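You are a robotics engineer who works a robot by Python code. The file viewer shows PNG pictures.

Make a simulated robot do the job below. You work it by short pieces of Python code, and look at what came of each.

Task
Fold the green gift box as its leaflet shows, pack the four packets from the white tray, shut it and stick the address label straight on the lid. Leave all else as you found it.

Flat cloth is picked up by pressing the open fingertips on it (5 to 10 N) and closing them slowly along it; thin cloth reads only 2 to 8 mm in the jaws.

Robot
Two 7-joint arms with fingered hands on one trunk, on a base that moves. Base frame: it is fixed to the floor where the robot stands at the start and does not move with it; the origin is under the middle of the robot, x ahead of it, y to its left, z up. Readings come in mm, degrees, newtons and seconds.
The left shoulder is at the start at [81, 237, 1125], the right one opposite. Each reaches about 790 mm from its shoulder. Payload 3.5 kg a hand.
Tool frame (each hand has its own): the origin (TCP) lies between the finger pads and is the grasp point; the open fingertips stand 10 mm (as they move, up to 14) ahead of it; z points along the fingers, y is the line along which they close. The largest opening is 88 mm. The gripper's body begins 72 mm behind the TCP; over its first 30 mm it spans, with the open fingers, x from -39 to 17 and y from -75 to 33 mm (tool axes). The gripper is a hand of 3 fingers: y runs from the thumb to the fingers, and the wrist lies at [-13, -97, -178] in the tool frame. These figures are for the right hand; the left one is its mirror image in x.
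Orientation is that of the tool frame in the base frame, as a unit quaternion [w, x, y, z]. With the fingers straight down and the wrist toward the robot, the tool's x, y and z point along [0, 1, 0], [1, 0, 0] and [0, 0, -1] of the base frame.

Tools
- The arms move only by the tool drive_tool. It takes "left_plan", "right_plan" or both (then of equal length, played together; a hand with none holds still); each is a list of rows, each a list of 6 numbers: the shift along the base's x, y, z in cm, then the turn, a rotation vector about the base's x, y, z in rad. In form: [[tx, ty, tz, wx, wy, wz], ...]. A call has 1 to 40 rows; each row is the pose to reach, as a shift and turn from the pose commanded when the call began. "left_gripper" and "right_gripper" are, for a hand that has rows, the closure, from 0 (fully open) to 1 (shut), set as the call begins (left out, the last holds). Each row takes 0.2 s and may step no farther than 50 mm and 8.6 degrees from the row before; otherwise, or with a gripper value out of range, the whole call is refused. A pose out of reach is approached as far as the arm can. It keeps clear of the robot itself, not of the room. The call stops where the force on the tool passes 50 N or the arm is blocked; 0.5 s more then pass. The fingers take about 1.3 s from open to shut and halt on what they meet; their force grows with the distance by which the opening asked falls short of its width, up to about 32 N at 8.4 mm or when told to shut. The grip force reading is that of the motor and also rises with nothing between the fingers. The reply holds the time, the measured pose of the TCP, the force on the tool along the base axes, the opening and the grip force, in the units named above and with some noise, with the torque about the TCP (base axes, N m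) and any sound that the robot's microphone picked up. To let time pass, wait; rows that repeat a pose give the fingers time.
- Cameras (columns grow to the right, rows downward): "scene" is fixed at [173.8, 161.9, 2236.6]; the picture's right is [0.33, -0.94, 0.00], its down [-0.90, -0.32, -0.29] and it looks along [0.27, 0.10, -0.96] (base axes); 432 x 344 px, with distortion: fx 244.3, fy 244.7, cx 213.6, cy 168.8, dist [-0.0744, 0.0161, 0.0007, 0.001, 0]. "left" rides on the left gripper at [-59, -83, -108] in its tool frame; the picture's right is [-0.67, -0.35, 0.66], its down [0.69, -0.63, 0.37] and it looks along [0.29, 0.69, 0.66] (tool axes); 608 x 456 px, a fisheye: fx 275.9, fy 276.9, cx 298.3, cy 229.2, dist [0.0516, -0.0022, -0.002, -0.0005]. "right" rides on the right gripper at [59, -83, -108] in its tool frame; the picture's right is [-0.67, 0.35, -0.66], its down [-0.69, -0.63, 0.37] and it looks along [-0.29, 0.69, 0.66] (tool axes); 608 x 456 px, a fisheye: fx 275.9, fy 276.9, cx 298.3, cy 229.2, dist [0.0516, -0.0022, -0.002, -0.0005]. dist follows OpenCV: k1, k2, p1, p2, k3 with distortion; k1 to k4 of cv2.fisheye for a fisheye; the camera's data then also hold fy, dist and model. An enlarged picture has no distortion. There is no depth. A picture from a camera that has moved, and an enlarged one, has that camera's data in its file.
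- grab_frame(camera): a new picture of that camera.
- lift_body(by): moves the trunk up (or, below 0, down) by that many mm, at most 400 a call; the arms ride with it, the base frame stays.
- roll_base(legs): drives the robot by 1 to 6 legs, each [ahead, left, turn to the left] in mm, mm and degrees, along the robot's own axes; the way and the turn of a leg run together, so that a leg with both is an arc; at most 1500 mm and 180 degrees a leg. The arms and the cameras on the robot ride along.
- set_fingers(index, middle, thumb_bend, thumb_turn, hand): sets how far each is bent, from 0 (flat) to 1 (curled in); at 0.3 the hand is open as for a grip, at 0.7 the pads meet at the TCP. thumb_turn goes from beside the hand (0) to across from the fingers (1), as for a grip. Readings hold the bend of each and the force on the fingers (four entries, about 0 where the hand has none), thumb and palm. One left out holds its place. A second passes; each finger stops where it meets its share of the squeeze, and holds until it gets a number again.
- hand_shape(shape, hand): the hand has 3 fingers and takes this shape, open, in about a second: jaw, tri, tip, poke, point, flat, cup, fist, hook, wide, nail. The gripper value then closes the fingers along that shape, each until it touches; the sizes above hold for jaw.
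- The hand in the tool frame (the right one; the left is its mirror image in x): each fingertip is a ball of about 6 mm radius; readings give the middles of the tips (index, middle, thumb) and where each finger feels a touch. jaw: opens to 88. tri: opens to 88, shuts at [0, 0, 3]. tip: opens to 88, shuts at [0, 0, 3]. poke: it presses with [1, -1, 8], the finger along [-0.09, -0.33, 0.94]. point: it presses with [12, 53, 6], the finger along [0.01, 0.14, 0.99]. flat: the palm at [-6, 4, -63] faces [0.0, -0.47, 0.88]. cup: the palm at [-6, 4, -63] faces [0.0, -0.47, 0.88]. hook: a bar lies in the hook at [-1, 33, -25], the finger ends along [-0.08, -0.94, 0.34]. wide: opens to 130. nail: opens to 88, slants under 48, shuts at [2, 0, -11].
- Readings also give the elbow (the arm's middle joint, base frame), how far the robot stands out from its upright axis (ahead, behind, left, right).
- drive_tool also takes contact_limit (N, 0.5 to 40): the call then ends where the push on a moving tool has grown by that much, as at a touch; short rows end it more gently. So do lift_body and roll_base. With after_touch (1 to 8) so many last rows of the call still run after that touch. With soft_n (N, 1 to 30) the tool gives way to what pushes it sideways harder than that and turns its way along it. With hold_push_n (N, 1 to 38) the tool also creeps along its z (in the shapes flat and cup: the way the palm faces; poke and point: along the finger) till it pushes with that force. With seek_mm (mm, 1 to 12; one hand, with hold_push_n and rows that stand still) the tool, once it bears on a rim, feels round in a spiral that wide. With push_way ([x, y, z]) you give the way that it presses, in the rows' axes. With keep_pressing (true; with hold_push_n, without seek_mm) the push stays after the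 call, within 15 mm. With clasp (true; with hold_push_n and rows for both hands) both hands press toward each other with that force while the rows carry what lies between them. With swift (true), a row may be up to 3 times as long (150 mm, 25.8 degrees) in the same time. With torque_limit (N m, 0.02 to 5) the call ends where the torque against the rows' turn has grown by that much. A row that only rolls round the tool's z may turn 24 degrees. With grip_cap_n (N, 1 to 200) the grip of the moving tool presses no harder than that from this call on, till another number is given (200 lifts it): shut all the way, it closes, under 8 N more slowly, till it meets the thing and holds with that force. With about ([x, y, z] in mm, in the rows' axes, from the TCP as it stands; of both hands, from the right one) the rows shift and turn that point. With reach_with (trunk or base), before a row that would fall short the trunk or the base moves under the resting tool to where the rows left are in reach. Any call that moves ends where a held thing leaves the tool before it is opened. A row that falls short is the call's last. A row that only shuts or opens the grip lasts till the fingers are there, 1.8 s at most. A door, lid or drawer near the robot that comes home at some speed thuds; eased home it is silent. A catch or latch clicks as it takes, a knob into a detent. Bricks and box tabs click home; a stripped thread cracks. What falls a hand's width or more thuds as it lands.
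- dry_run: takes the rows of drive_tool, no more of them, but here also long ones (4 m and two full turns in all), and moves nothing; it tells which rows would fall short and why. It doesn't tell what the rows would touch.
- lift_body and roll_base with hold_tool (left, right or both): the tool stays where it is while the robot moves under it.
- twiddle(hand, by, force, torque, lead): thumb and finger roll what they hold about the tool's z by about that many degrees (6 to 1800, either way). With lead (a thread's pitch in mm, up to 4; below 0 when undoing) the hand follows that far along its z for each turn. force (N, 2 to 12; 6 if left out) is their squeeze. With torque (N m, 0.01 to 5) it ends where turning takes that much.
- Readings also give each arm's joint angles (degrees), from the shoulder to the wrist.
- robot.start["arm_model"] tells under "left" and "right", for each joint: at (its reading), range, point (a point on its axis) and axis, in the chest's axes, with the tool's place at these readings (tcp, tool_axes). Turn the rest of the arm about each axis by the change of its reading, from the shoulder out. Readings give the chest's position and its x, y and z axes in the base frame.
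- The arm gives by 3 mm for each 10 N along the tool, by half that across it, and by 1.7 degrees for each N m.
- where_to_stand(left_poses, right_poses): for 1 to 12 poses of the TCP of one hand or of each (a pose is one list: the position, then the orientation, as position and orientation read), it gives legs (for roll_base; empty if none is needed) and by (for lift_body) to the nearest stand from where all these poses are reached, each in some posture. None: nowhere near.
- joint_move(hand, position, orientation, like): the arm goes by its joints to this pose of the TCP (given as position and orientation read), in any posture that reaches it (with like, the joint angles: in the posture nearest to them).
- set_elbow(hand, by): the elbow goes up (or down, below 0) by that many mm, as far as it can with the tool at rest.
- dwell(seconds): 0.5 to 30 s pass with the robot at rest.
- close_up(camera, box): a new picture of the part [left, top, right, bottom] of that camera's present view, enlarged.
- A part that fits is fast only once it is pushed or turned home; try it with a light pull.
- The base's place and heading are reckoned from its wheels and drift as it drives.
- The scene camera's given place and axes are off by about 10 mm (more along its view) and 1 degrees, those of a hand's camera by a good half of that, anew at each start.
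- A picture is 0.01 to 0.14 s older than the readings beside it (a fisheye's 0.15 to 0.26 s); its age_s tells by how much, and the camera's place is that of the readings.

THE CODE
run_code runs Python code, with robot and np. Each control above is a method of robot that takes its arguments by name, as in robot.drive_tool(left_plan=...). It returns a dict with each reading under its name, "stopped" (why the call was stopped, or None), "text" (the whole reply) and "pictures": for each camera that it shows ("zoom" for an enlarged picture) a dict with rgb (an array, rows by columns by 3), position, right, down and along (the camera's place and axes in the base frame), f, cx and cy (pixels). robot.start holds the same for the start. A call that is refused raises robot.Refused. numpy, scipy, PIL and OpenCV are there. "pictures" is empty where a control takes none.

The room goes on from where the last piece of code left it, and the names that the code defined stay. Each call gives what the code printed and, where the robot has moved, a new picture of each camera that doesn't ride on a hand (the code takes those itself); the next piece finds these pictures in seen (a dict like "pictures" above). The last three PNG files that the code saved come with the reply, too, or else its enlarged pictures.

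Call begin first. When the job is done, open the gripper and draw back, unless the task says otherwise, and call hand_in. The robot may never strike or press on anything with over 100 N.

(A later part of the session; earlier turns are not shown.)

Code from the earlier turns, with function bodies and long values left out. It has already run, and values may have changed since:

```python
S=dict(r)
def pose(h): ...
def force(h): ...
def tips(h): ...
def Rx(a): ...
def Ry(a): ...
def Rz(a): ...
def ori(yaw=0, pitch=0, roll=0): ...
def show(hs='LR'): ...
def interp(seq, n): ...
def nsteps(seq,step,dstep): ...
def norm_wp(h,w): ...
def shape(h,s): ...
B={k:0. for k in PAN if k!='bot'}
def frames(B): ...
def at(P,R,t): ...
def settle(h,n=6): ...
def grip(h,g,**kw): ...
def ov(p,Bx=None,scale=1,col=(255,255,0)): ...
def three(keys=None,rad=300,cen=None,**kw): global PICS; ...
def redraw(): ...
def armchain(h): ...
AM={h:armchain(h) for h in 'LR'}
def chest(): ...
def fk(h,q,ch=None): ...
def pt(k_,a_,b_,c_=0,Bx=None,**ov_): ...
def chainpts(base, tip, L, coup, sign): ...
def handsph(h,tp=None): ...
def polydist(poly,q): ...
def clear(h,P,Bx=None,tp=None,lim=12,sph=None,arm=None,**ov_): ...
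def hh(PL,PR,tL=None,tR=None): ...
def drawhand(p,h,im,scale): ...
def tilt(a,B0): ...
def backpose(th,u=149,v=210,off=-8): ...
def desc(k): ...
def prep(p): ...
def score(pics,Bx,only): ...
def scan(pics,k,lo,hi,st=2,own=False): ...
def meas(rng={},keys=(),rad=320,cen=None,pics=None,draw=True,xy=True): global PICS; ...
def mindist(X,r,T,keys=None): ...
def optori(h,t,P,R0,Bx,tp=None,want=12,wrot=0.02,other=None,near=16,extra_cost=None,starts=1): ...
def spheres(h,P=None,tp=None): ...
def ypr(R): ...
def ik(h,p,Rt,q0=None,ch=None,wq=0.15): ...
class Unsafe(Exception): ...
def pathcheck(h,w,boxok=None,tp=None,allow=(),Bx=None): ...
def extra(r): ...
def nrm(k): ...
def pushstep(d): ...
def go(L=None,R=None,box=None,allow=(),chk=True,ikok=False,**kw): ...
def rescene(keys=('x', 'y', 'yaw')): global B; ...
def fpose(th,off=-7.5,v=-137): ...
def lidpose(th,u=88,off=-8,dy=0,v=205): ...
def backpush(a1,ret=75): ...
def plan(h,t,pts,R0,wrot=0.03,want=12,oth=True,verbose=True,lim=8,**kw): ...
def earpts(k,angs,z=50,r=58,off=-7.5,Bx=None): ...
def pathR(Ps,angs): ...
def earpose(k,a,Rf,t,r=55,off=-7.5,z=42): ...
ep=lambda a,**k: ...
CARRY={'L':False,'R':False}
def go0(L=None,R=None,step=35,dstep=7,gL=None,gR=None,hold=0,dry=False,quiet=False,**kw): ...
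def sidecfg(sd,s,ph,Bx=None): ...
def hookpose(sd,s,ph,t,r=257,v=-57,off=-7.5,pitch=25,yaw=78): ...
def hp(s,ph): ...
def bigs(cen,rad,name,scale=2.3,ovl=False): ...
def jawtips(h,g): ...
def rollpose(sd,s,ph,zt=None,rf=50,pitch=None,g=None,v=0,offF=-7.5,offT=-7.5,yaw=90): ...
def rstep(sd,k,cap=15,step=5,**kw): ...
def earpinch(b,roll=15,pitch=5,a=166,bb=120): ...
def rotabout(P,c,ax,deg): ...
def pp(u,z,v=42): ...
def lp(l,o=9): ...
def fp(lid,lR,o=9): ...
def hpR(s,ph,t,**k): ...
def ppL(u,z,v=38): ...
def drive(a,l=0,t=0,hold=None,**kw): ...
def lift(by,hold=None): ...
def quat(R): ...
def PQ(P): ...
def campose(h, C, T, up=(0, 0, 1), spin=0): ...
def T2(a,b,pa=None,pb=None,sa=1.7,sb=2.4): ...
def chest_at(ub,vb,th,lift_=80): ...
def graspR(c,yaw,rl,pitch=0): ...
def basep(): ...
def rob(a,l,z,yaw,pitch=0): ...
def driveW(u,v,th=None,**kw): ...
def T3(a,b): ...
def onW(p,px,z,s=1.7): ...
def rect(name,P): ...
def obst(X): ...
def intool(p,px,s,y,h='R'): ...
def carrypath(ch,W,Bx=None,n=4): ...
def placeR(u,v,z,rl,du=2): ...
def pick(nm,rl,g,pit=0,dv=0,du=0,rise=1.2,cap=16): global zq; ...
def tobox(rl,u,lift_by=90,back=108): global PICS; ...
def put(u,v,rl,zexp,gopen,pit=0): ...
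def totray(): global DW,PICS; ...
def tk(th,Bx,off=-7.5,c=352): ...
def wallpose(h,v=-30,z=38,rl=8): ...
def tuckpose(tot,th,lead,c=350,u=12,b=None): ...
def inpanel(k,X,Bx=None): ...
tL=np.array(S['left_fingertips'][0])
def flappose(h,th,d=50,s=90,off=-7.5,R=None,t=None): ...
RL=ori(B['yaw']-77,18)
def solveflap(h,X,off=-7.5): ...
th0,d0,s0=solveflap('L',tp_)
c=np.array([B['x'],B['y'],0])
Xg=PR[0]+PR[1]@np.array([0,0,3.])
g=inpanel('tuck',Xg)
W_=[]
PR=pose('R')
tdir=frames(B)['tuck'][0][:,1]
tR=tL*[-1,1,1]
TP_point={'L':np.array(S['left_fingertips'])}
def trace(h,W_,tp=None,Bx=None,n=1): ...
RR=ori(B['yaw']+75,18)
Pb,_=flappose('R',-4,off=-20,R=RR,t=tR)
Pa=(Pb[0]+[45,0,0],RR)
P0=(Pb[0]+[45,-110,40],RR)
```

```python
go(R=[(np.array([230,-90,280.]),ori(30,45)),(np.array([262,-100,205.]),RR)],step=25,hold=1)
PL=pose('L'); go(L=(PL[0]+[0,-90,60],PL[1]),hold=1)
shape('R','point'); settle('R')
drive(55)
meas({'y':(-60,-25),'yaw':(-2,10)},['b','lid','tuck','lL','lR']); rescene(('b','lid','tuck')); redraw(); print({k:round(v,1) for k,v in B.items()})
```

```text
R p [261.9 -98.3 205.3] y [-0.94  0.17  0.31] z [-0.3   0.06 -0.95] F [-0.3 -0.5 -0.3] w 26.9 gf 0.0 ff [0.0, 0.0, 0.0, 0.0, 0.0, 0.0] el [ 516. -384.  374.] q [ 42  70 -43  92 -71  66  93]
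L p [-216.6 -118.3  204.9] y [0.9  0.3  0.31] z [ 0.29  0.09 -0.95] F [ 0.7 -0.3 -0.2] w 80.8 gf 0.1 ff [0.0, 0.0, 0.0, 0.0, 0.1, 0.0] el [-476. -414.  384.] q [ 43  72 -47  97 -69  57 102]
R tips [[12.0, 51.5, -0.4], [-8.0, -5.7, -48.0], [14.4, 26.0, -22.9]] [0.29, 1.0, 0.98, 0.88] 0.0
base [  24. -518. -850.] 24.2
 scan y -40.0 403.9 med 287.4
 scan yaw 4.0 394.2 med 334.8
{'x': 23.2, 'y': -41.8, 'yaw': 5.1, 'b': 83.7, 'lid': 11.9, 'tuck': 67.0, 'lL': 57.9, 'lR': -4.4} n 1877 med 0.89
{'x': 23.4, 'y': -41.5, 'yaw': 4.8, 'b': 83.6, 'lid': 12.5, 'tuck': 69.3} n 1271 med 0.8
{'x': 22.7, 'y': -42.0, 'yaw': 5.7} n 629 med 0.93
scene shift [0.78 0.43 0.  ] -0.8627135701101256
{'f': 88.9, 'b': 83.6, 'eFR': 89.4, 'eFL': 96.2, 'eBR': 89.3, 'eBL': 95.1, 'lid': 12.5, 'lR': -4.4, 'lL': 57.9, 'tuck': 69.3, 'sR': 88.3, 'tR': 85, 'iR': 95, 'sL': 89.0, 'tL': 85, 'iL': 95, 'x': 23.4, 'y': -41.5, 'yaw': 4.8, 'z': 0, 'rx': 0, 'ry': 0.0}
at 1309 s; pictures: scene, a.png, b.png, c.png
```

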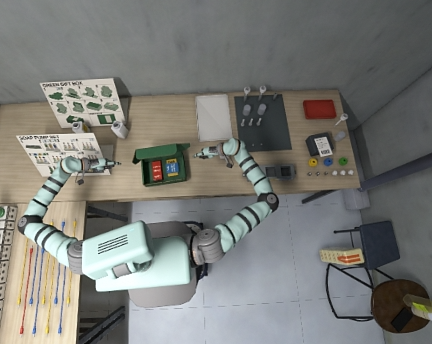

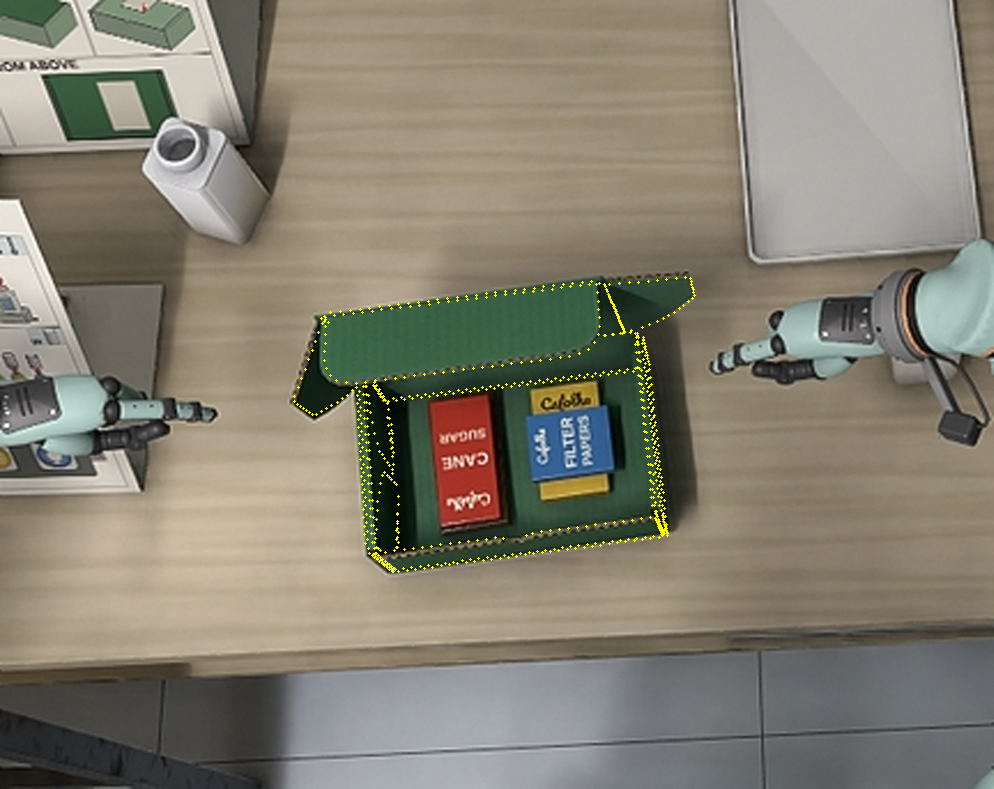

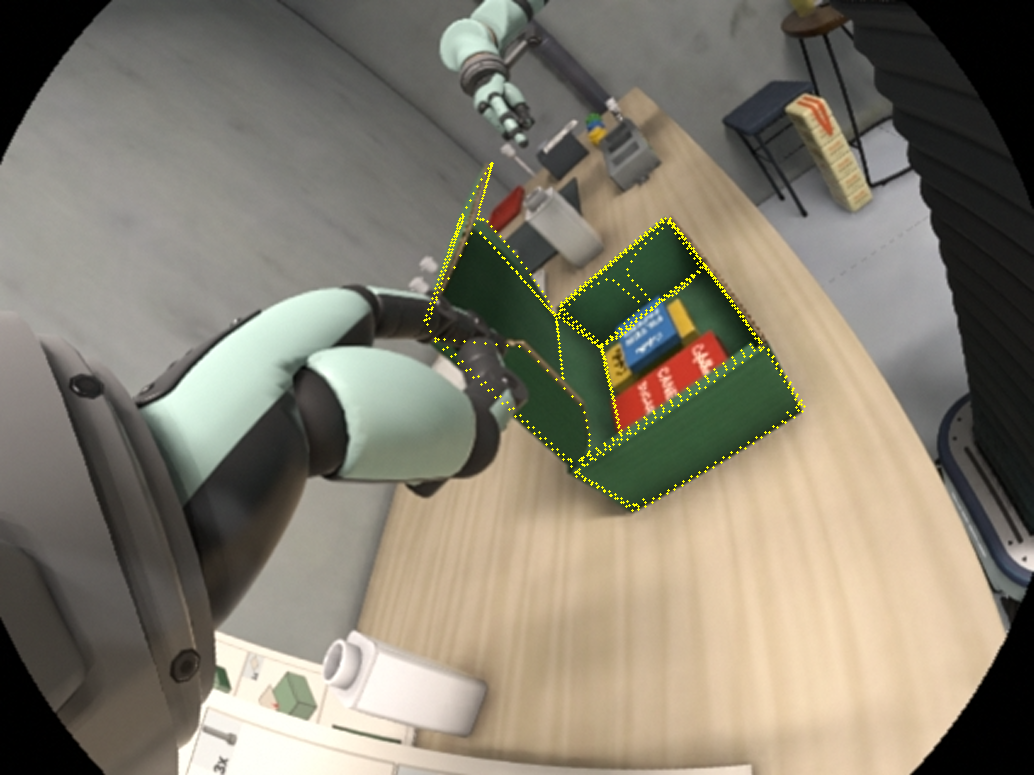

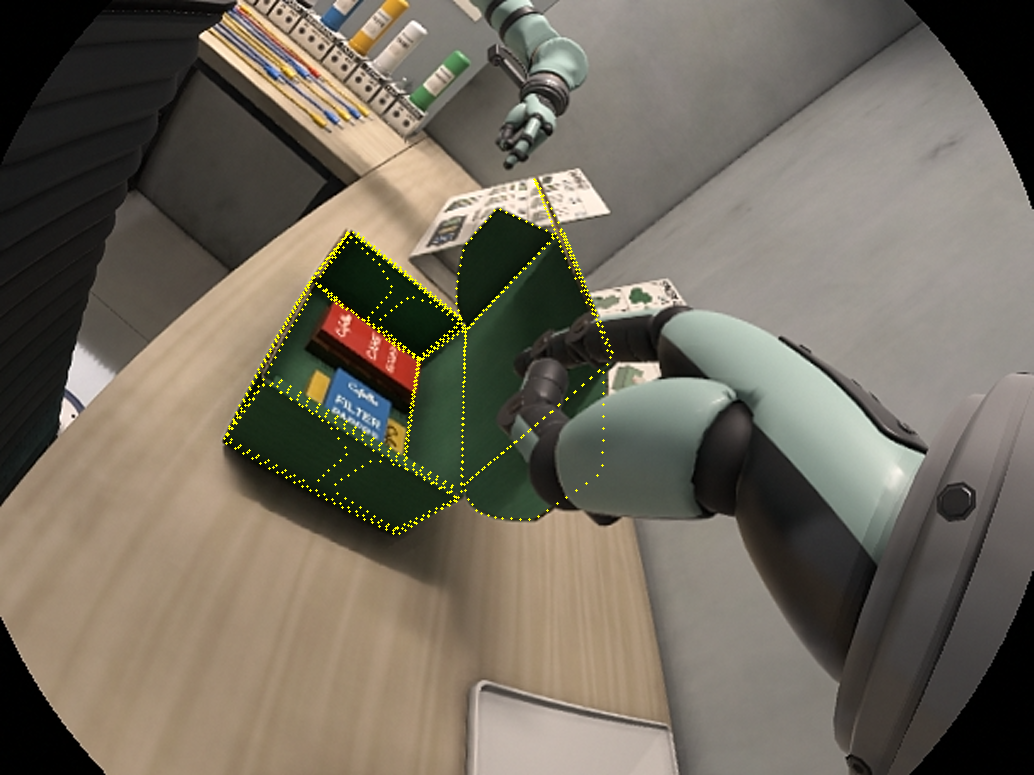

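```python
def tuckL(tot,th,lead,u=55,c=348,al=25,back=0):
    Bx={**B,'tuck':th}; Bx['lid']=tot-Bx['b']
    R=ori(B['yaw'],(tot-90)+th+lead)@Ry(al); X=pt('tuck',u,c+back,0,Bx=Bx)
    return at(X,R,[0,0,3]),Bx
tot=B['b']+B['lid']
for al in (25,-25): print(al,tuckL(tot,69,-6,al=al)[0][1][:,2])
al=25 if tuckL(tot,69,-6,al=25)[0][1][0,2]>0 else -25
PT,_=tuckL(tot,B['tuck'],-6,al=al); PTa,_=tuckL(tot,B['tuck'],-6,al=al,back=60)
Pm=(np.array([-120,-120,270.]),ori(-45,45))
trace('L',[Pm,PTa,PT],tp=jawtips('L',0.65),n=2)
RR=ori(B['yaw']+77,18)
PT2,Bx2=tuckL(92,88,-12,al=al); print(ik('L',*PT2)[0].round())
q=None
for th,off in ((-4,-20),(0,-7.5),(25,-7.5),(50,-7.5),(75,-7.5),(100,-7.5)):
    P,Bx=flappose('R',th,off=off,R=RR,t=tR); q,e,er,J=ik('R',*P,q); print('  ',th,P[0].round(),q.round(),round(e),clear('R',P,Bx=Bx,arm=J,lim=14),hh(PT2,P,tL=jawtips('L',1)))
```

```text
25 [-0.49  0.81 -0.32]
-25 [ 0.35  0.88 -0.32]
0 [-203.  -69.  214.] [ 38.  74. -44. 104. -67.  47. 109.] 0 0 {}
2 [-170.  -90.  237.] [ 32.  78. -42. 118. -66.  23. 125.] 0 0 {}
4 [-137. -110.  259.] [ 46.  85. -66. 132. -48. -12. 130.] 0 0 {}
6 [ -98. -115.  268.] [ 48.  78. -72. 138. -32. -36. 122.] 0 0 {}
8 [ -53. -105.  264.] [ 45.  64. -72. 136. -27. -53. 118.] 0 0 {}
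10 [ -9. -96. 260.] [ 42.  48. -72. 131. -29. -66. 116.] 0 0 {}
12 [ 36. -86. 256.] [ 40.  34. -72. 122. -35. -75. 117.] 0 0 {}
14 [ 80. -76. 251.] [ 38.  20. -72. 109. -43. -81. 122.] 0 0 {}
16 [ 77. -37. 241.] [ 41.  20. -71. 102. -44. -77. 127.] 0 0 {'tuck:ixT': 14, 'tuck:midT': 14, 'tuck:thT': 15}
17 [ 75. -18. 236.] [ 43.  20. -70.  98. -45. -75. 129.] 0 0 {'tuck:ixT': 14, 'tuck:midT': 14, 'tuck:th': 14, 'tuck:thT': 14}
[ 22.   4. -46.  88. -96. -43. 131.]
   -4 [220.  73. 150.] [ 60.  42. -53.  44. -76.  82.  70.] 0 {'lR:ixT': 11, 'lR:thT': 11, 'lR:ix': 13} (118, np.str_('ixT'), np.str_('ix'))
   0 [223.  57. 148.] [ 57.  46. -52.  52. -75.  79.  74.] 0 {'lR:ixT': -1, 'lR:ix': 0, 'lR:thT': 10} (112, np.str_('thT'), np.str_('ix'))
   25 [224.  36. 146.] [ 53.  50. -50.  62. -75.  75.  79.] 0 {'lR:ixT': -1, 'lR:ix': 2} (104, np.str_('thT'), np.str_('ix'))
   50 [215.  16. 144.] [ 49.  52. -49.  70. -75.  70.  84.] 0 {'lR:ixT': 0, 'lR:ix': 3} (92, np.str_('thT'), np.str_('ix'))
   75 [198.   1. 142.] [ 48.  53. -49.  76. -76.  66.  89.] 0 {'lR:ixT': 1, 'lR:ix': 4} (76, np.str_('thT'), np.str_('ix'))
   100 [177.  -5. 142.] [ 48.  52. -50.  79. -78.  63.  93.] 0 {'lR:ixT': 1, 'lR:ix': 3} (57, np.str_('thT'), np.str_('ix'))
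at 1309 s; pictures: none, as the robot has not moved
```

```python
shape('L','jaw'); grip('L',0.65,grip_cap_n=200)
go(L=[Pm,PTa],step=25,hold=1)
go(L=PT,step=10,hold=2,box=['tuck'])
meas({},['b','lid','tuck','lL','lR']); print([inpanel('tuck',t).round(1) for t in tips('L')])
```

```text
L tips [[-5.2, 21.0, 3.0], [8.5, 20.9, 2.6], [1.0, -22.6, 1.7]] [0.56, 0.56, 0.54, 1.0] 32.5
L p [ 82.1 -75.7 251.9] y [-0.02  0.35  0.94] z [ 0.35  0.88 -0.32] F [-0.1 -0.6  1. ] w 32.6 gf 0.1 ff [0.1, 0.0, 0.0, 0.0, 0.0, 0.1] el [-278. -281.  231.] q [ 46  22 -79 109 -36 -90 129]
L p [ 74.4 -16.4 236.3] y [-0.03  0.35  0.94] z [ 0.35  0.88 -0.32] F [-0.9 -0.1  0.1] w 32.6 gf 0.0 ff [0.0, 0.0, 0.0, 0.0, 0.0, 0.0] el [-274. -261.  252.] q [ 50  22 -78  98 -37 -83 137]
{'x': 23.7, 'y': -42.3, 'yaw': 5.5, 'b': 85.5, 'lid': 9.0, 'tuck': 72.7, 'lL': 58.9, 'lR': -2.6} n 1366 med 0.94
[array([ 59.2, 347.4, -22.7]), array([ 46.5, 341.7, -21.2]), array([ 52.6, 351.5,  21.4])]
at 1320 s; pictures: scene, a.png, b.png, c.png
```

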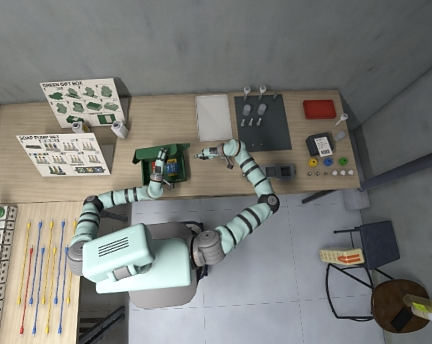

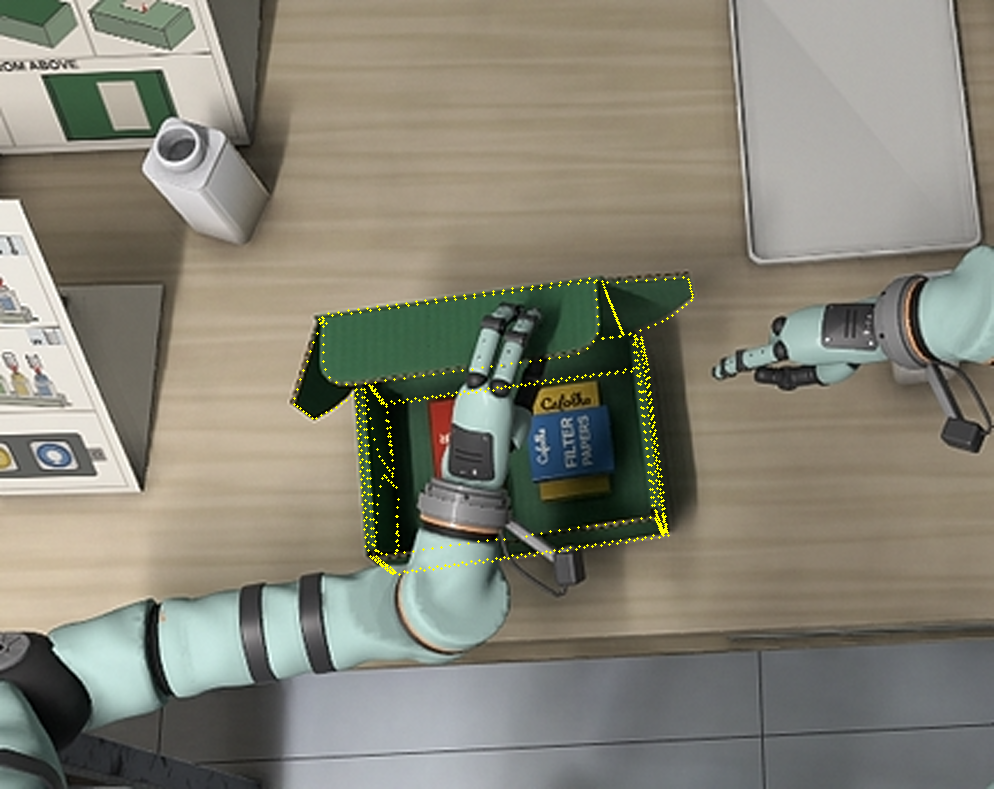

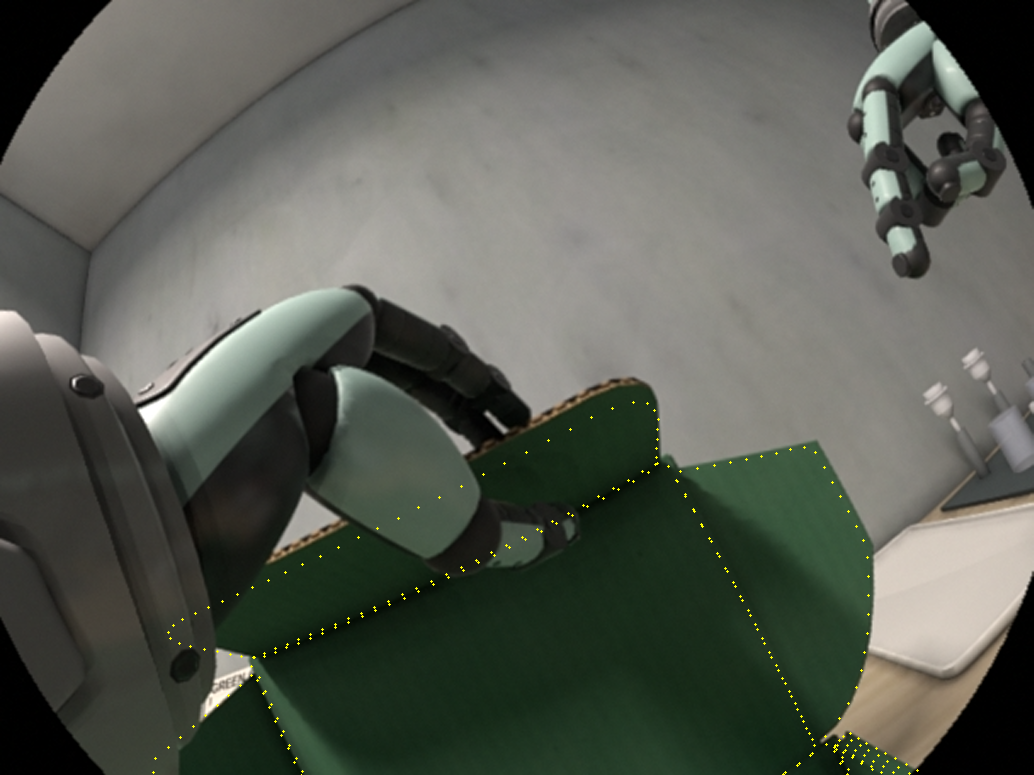

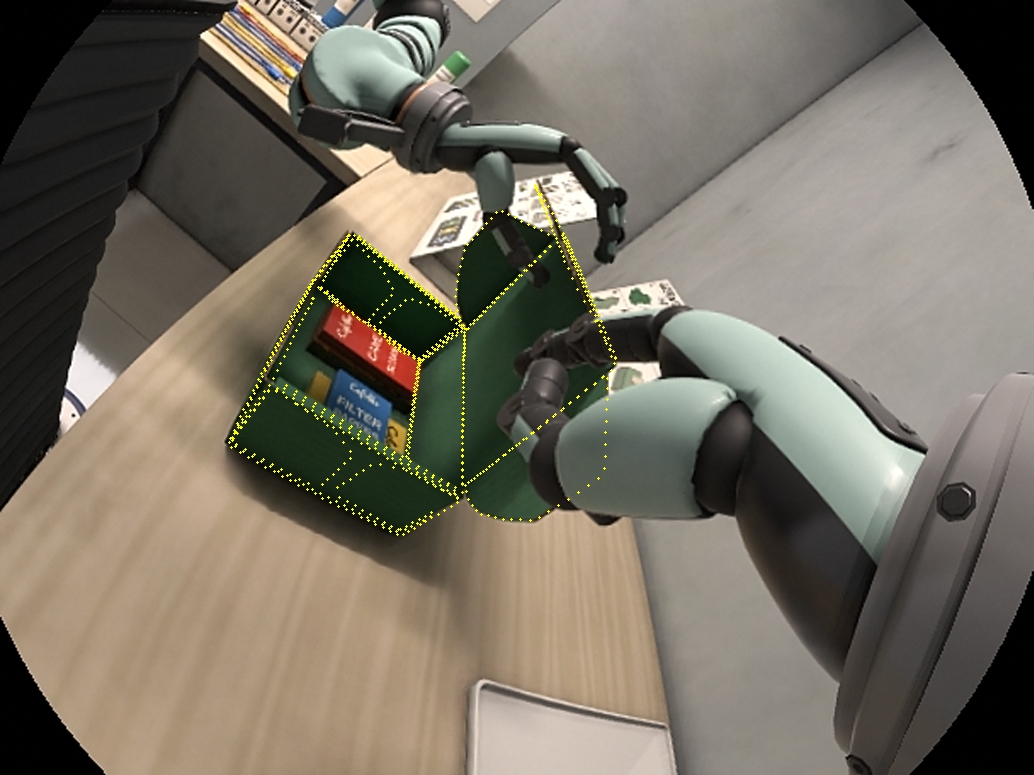

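```python
B['tuck']=69; B['b']=84; B['lid']=11.5
grip('L',1.0,box=['tuck']); CARRY['L']=True; show('L')
PL=pose('L'); g=inpanel('tuck',PL[0]+PL[1]@[0,0,3.]); print(g)
W_=[]
for tot_,th,ld in ((94,77,-8),(92,86,-11),(91,92,-13)):
    P,Bx=tuckL(tot_,th,ld,u=g[0],c=g[1],al=al); W_.append(P)
go(L=W_,step=4,dstep=3,hold=2,box=['tuck']); B.update(Bx)
meas({'y':(-52,-30),'tuck':(75,100)},['b','lid','lL','lR'])
RR=ori(B['yaw']+77,18)
Pb,_=flappose('R',B['lR'],off=-20,d=52,R=RR,t=tR); Pa=(Pb[0]+[42,3,0],RR); P0=(Pb[0]+[42,-70,15],RR)
go(R=[P0,Pa,Pb],step=20,hold=1)
```

```text
L tips [[-4.4, 1.8, 3.8], [11.2, 4.0, 2.0], [-1.2, -6.5, 2.1]] [0.7, 0.71, 0.7, 1.0] 0.2
L p [ 75.7 -16.9 237.6] y [-0.03  0.35  0.94] z [ 0.35  0.88 -0.32] F [ 1.1 -0.4  2.3] w 0.2 gf 31.7 ff [22.2, 10.8, 0.1, 0.0, 30.8, 0.1] el [-274. -261.  252.] q [ 50  22 -78  98 -37 -83 137]
[ 55.46 348.21  -0.23]
L p [ 74.   -4.8 223.4] y [-0.02  0.17  0.99] z [ 0.33  0.93 -0.15] F [-1.9 -1.   4. ] w 0.2 gf 32.3 ff [26.1, 11.3, 0.0, 0.0, 31.4, 0.1] el [-258. -266.  242.] q [ 50  18 -80  85 -51 -86 147]
 scan y -42.0 292.8 med 232.9
 scan tuck 89.0 36.3 med 30.8
{'x': 22.5, 'y': -41.8, 'yaw': 5.3, 'tuck': 90.5, 'b': 84.5, 'lid': 6.3, 'lL': 60.2, 'lR': -5.1} n 1325 med 1.03
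R p [218.6  83.  149.8] y [-0.94  0.13  0.31] z [-0.31  0.04 -0.95] F [-0.1  0.6  0.1] w 0.0 gf 0.0 ff [0.1, 0.0, 0.0, 0.0, 0.1, 0.0] el [ 367. -207.  353.] q [ 64  38 -53  33 -77  87  64]
at 1328 s; pictures: scene, a.png, b.png, c.png
```

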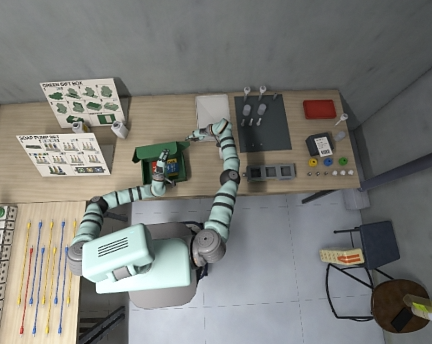

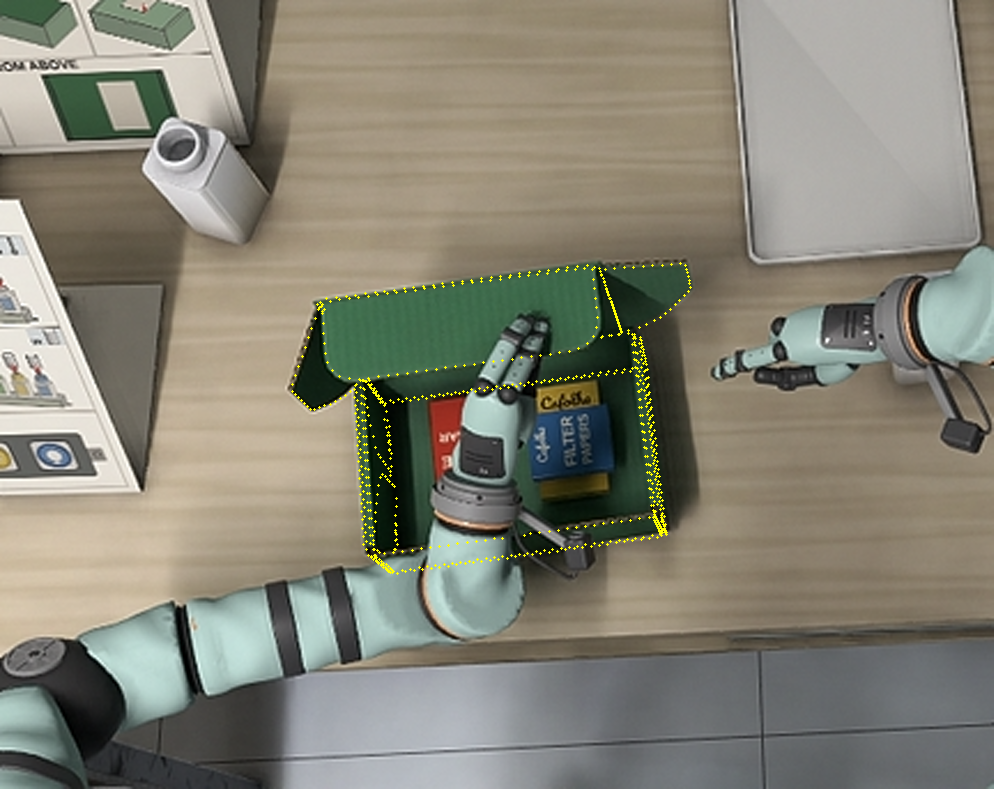

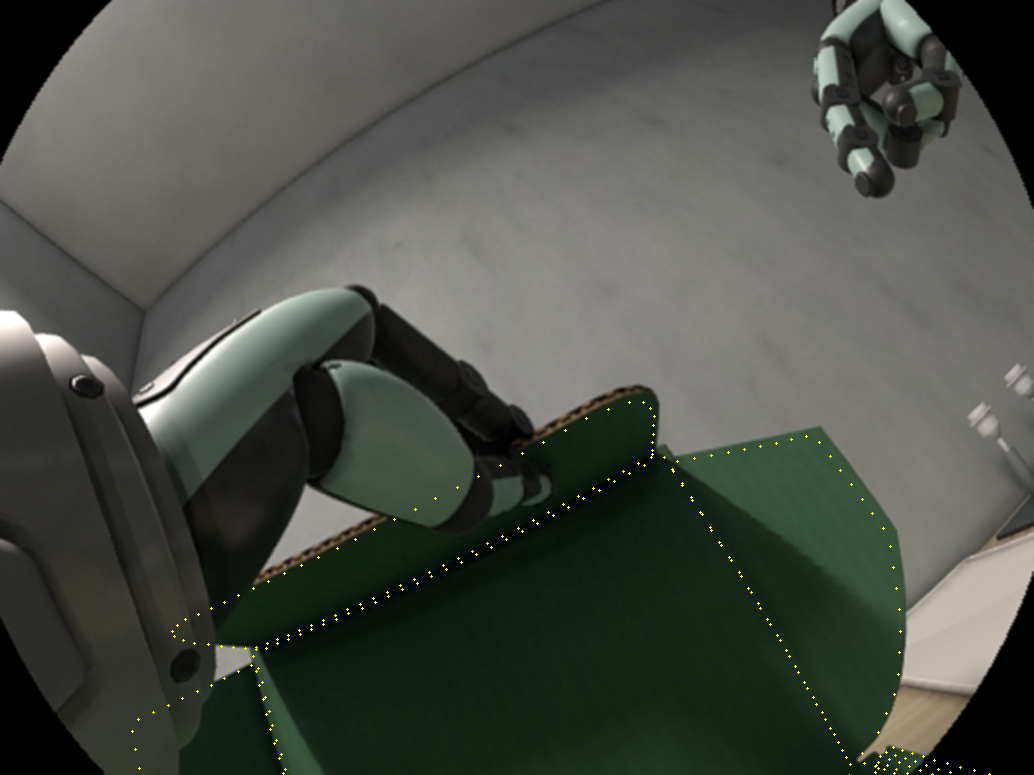

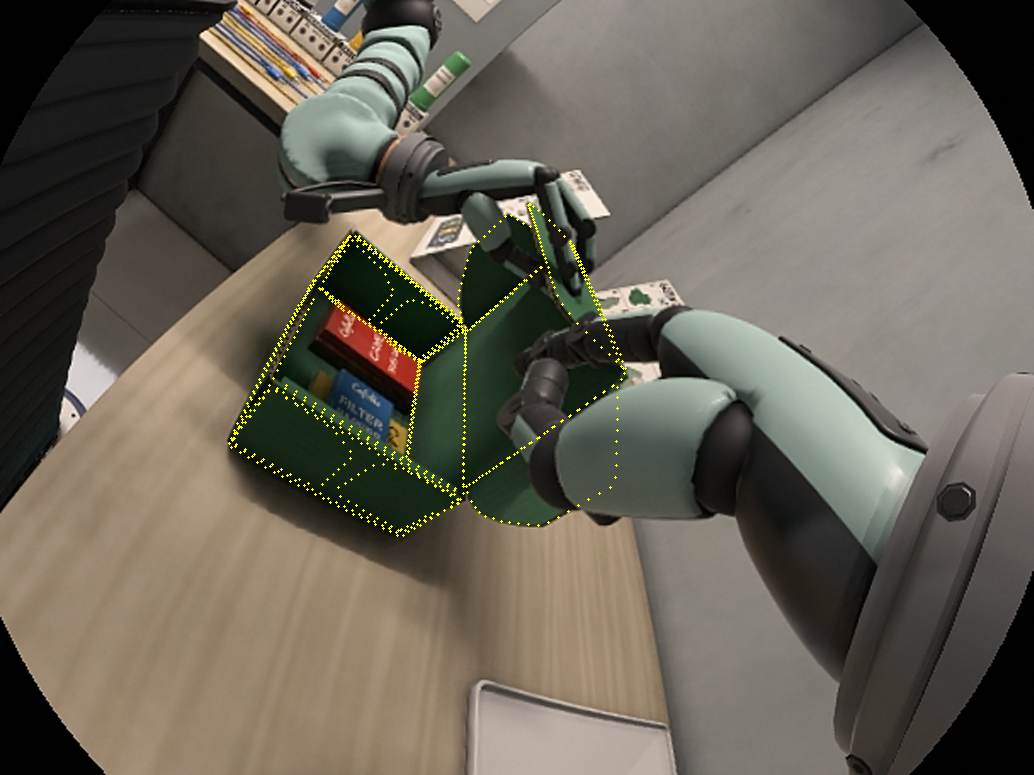

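```python
for th,d in ((0,52),(17,50),(34,48),(50,46)):
    P,Bx=flappose('R',th,d=d,R=RR,t=tR); r=go(R=P,step=5,hold=2,box=['lR'],quiet=True); B.update(Bx); print(th,force('L'),force('R'))
meas({'yaw':(-8,8),'y':(-52,-26),'lR':(25,60)},['b','lid','tuck','lL']); print(solveflap('R',tips('R')[0]))
```

```text
0 [-0.27 -1.95  4.9 ] [-0.52 -0.22  0.4 ]
17 [-2.45 -1.47  4.9 ] [ 0.55  0.53 -0.3 ]
34 [-2.43 -2.45  5.9 ] [0.69 2.42 0.  ]
50 [-3.1 -2.5  6.1] [ 2.18  1.58 -0.2 ]
 scan yaw 4.0 307.0 med 227.6
 scan y -42.0 307.9 med 226.3
 scan lR 51.0 26.9 med 19.5
{'x': 23.3, 'y': -42.6, 'yaw': 4.5, 'lR': 53.5, 'b': 85.4, 'lid': 4.4, 'tuck': 91.7, 'lL': 59.5} n 1300 med 0.95
(np.float64(50.25), np.float64(43.223190827847816), np.float64(86.82093965011137))
at 1334 s; pictures: scene, a.png, b.png, c.png
```

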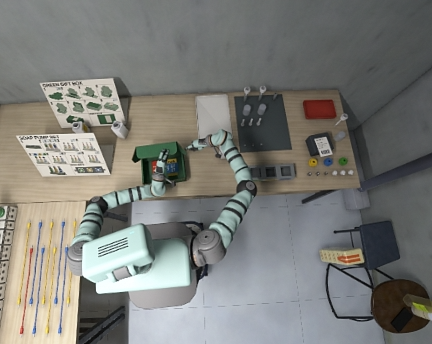

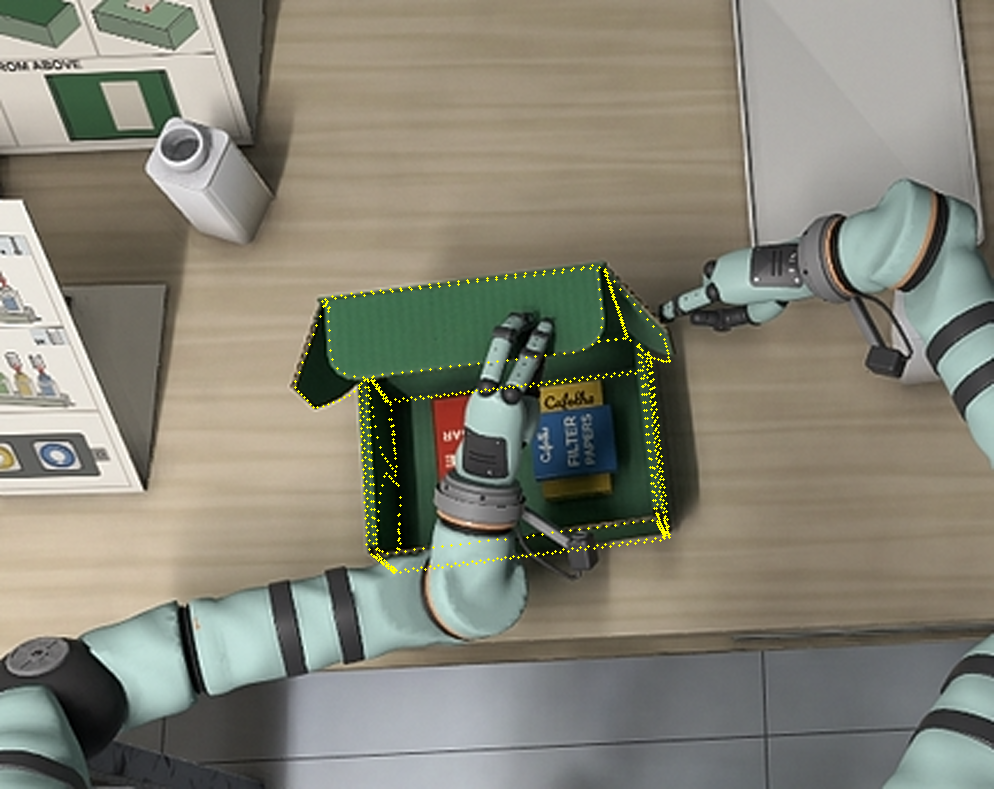

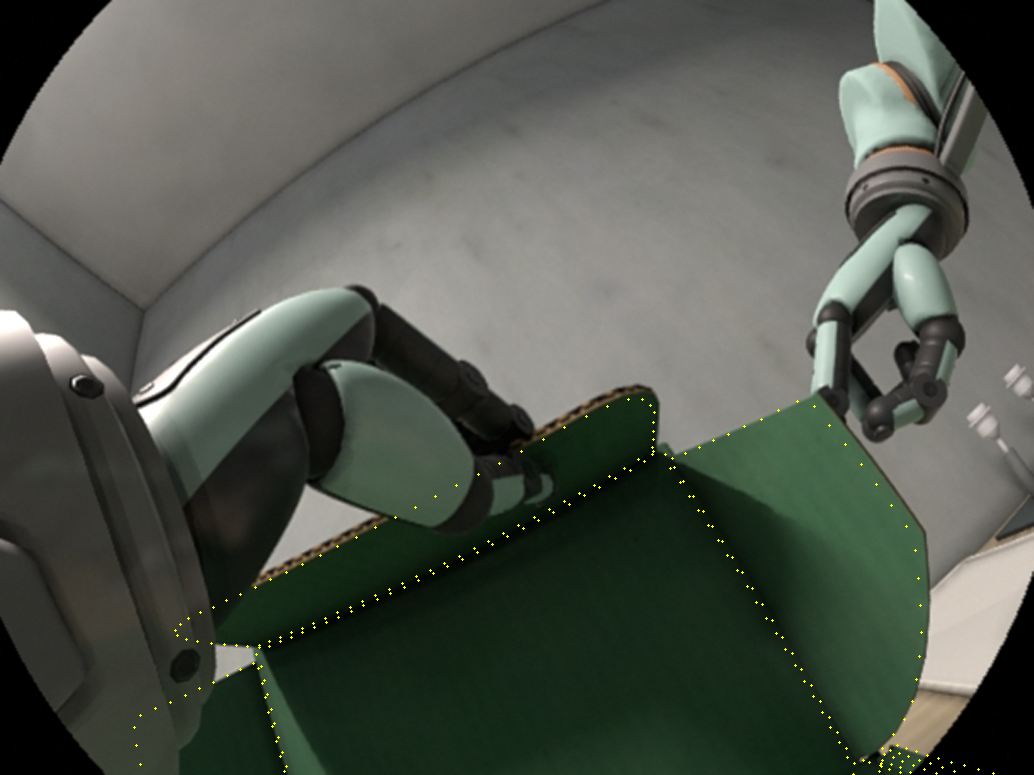

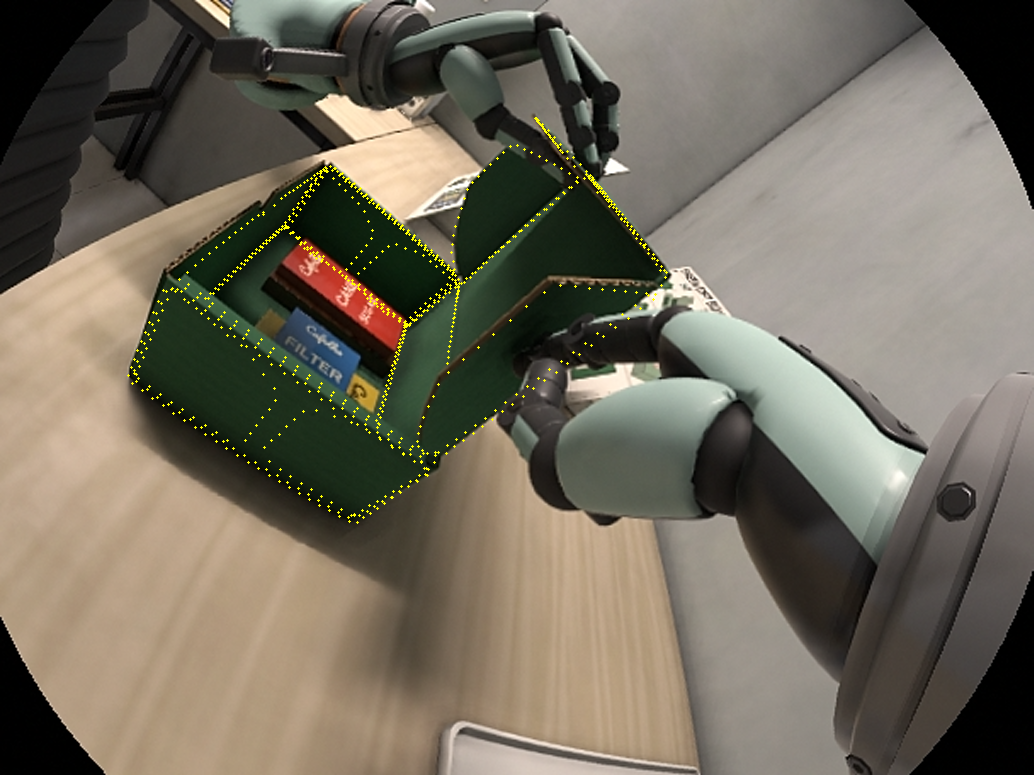

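```python
for th,d in ((66,43),(80,42),(93,41)):
    P,Bx=flappose('R',th,d=d,s=88,R=RR,t=tR); r=go(R=P,step=5,hold=2,box=['lR'],quiet=True); B.update(Bx); print(th,force('L'),force('R'))
meas({'yaw':(-4,8),'lR':(80,105)},['b','lid','tuck','lL']); print(solveflap('R',tips('R')[0]))
```

```text
66 [-2.38 -1.28  6.5 ] [ 1.47  0.15 -0.8 ]
80 [-1.9 -1.7  5.5] [0.69 1.12 0.7 ]
93 [-1.92 -0.71  7.4 ] [2.13 0.95 0.3 ]
 scan yaw 4.0 306.2 med 243.9
 scan lR 94.0 25.9 med 23.5
{'x': 23.0, 'y': -41.9, 'yaw': 4.5, 'lR': 92.6, 'b': 85.0, 'lid': 5.1, 'tuck': 90.7, 'lL': 58.9} n 1325 med 1.0
(np.float64(92.0), np.float64(43.21100647159412), np.float64(88.11552005886827))
at 1338 s; pictures: scene, a.png, b.png, c.png
```

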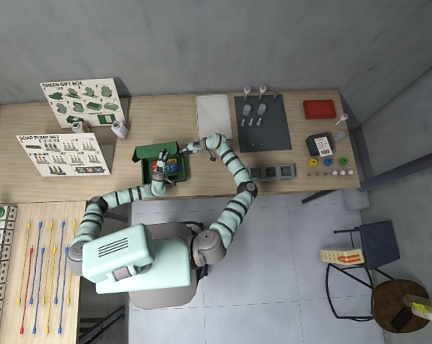

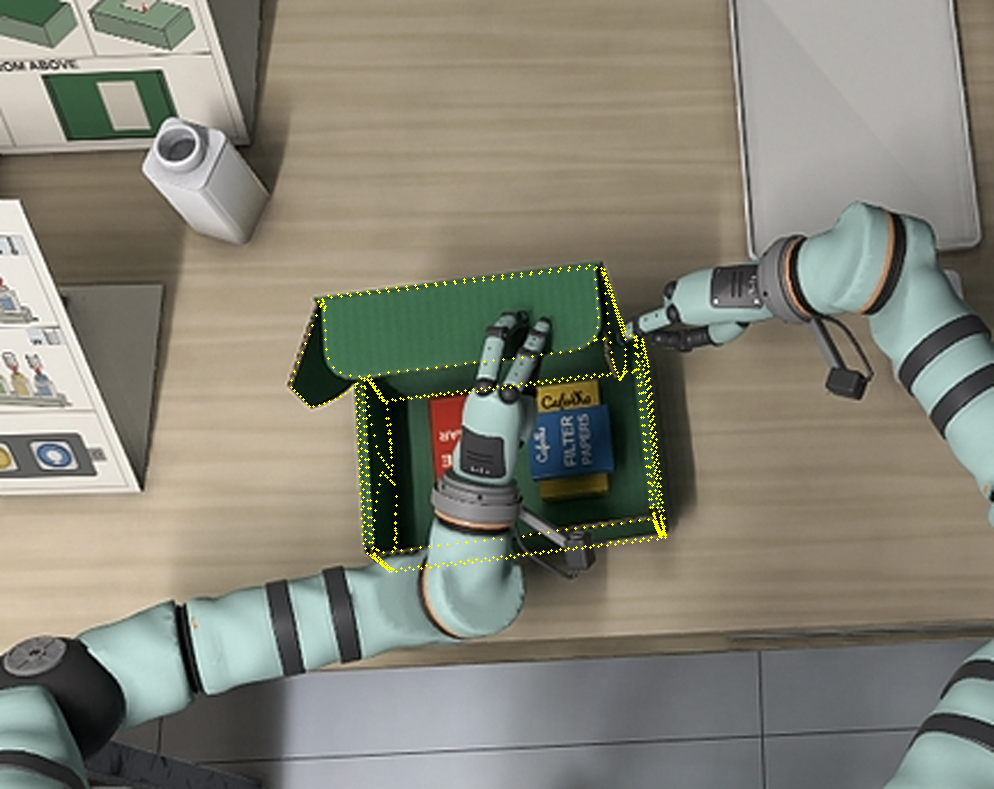

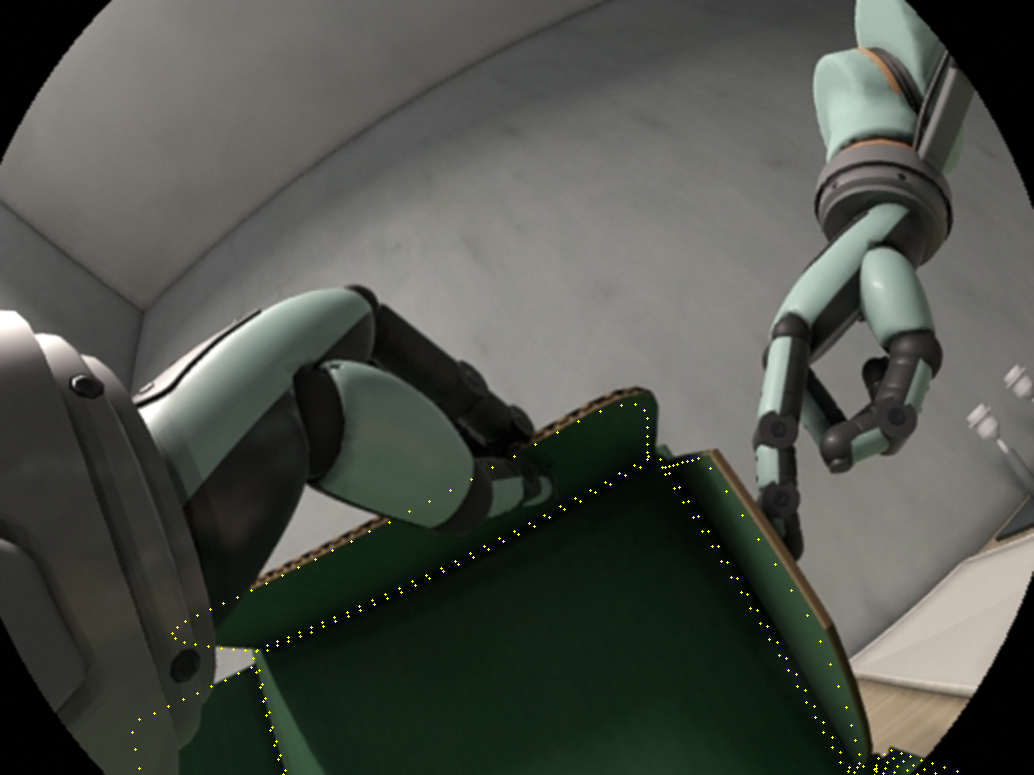

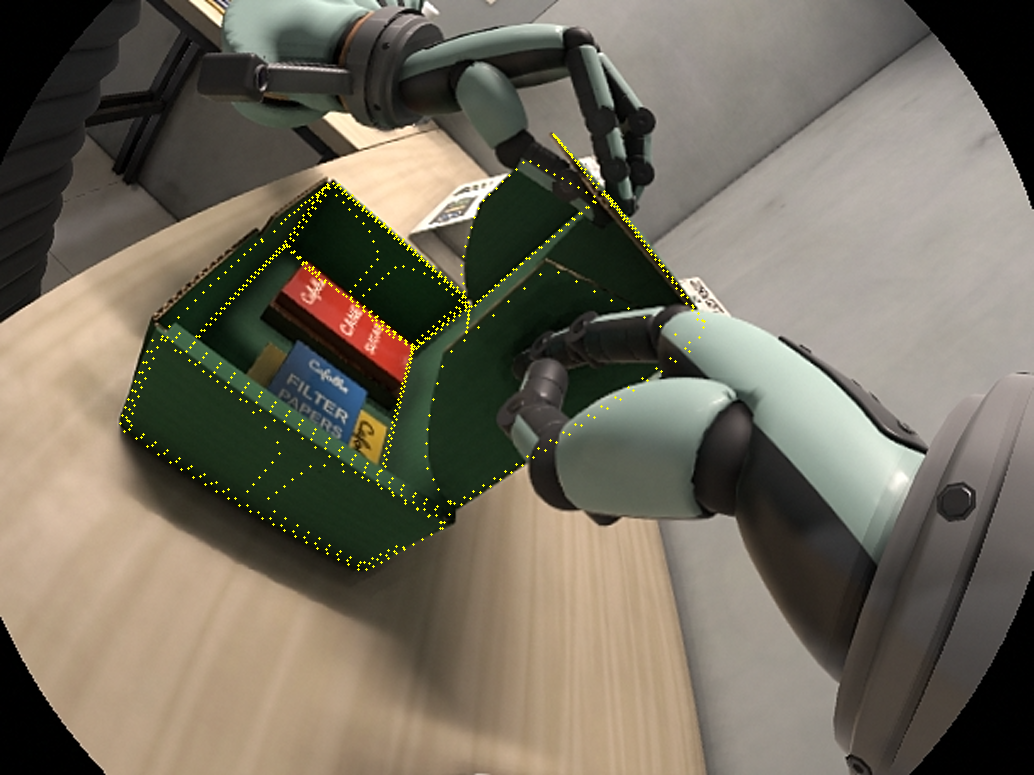

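```python
W_=[flappose('R',th,d=43,s=88,R=RR,t=tR)[0] for th in (80,68,56,46)]
B['lR']=57
W_.append((W_[-1][0]+[50,-10,0],RR))
go(R=W_,step=7,hold=1,box=['lR'])
PL=pose('L'); g=inpanel('tuck',PL[0]+PL[1]@[0,0,3.]); print(g)
W_=[]
for tot_,th,ld in ((91,84,-11),(92,76,-8),(93,68,-5)):
    P,Bx=tuckL(tot_,th,ld,u=g[0],c=g[1],al=al); W_.append(P)
go(L=W_,step=4,dstep=3,hold=2,box=['tuck']); B.update(Bx)
CARRY['L']=False
grip('L',0.65,box=['tuck'])
PL=pose('L'); tdir=frames(B)['tuck'][0][:,1]
go(L=[(PL[0]+tdir*60,PL[1])],step=12,hold=1,box=['tuck'])
go(L=[Pm,(np.array([-215,-60,205.]),ori(B['yaw']-77,18))],step=25,hold=1)
shape('L','point'); settle('L')
meas({'tuck':(55,80),'lR':(45,70)},['b','lid','lL','f']); print({k:round(v,1) for k,v in B.items()})
```

```text
R p [261.2  21.2 146.7] y [-0.94  0.13  0.31] z [-0.3   0.04 -0.95] F [ 0.3 -1.2  1. ] w 0.0 gf 0.1 ff [0.1, 0.0, 0.1, 0.0, 0.1, 0.0] el [ 455. -267.  340.] q [ 50  54 -49  62 -74  78  74]
[ 54.33 345.88  -0.29]
L p [ 74.9  -8.7 241.6] y [-0.03  0.41  0.91] z [ 0.36  0.86 -0.37] F [ 0.3 -0.6 -0.5] w 0.2 gf 32.2 ff [25.3, 5.0, 0.0, 0.0, 30.6, 0.0] el [-277. -257.  254.] q [ 51  23 -76  99 -32 -81 134]
L tips [[-4.9, 20.9, 2.9], [10.2, 20.7, 3.2], [-0.7, -21.8, 2.4]] [0.56, 0.57, 0.56, 1.0] 30.3
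L p [ 79.7 -64.  261.4] y [-0.03  0.41  0.91] z [ 0.35  0.86 -0.37] F [ 0.3 -0.  -0.6] w 30.3 gf 0.1 ff [0.0, 0.1, 0.0, 0.0, 0.0, 0.1] el [-284. -274.  240.] q [ 47  22 -76 111 -30 -88 127]
L p [-216.   -56.3  205.4] y [0.91 0.29 0.3 ] z [ 0.29  0.09 -0.95] F [-0.  -0.3 -0.5] w 30.3 gf 0.1 ff [0.0, 0.0, 0.0, 0.0, 0.0, 0.0] el [-476. -351.  381.] q [ 44  71 -48  96 -69  57 102]
L tips [[-11.9, 53.2, 0.4], [8.4, -5.5, -47.5], [-15.8, 26.5, -23.3]] [0.29, 1.0, 0.98, 0.87] 0.0
 scan tuck 73.0 23.1 med 18.0
 scan lR 61.0 26.0 med 22.1
{'x': 23.8, 'y': -42.2, 'yaw': 5.1, 'tuck': 75.9, 'lR': 65.9, 'b': 85.9, 'lid': 5.9, 'lL': 59.3, 'f': 86.7} n 1876 med 0.94
{'f': 86.7, 'b': 85.9, 'eFR': 89.4, 'eFL': 96.2, 'eBR': 89.3, 'eBL': 95.1, 'lid': 5.9, 'lR': 65.9, 'lL': 59.3, 'tuck': 75.9, 'sR': 88.3, 'tR': 85, 'iR': 95, 'sL': 89.0, 'tL': 85, 'iL': 95, 'x': 23.8, 'y': -42.2, 'yaw': 5.1, 'z': 0, 'rx': 0, 'ry': 0.0}
at 1355 s; pictures: scene, a.png, b.png, c.png
```

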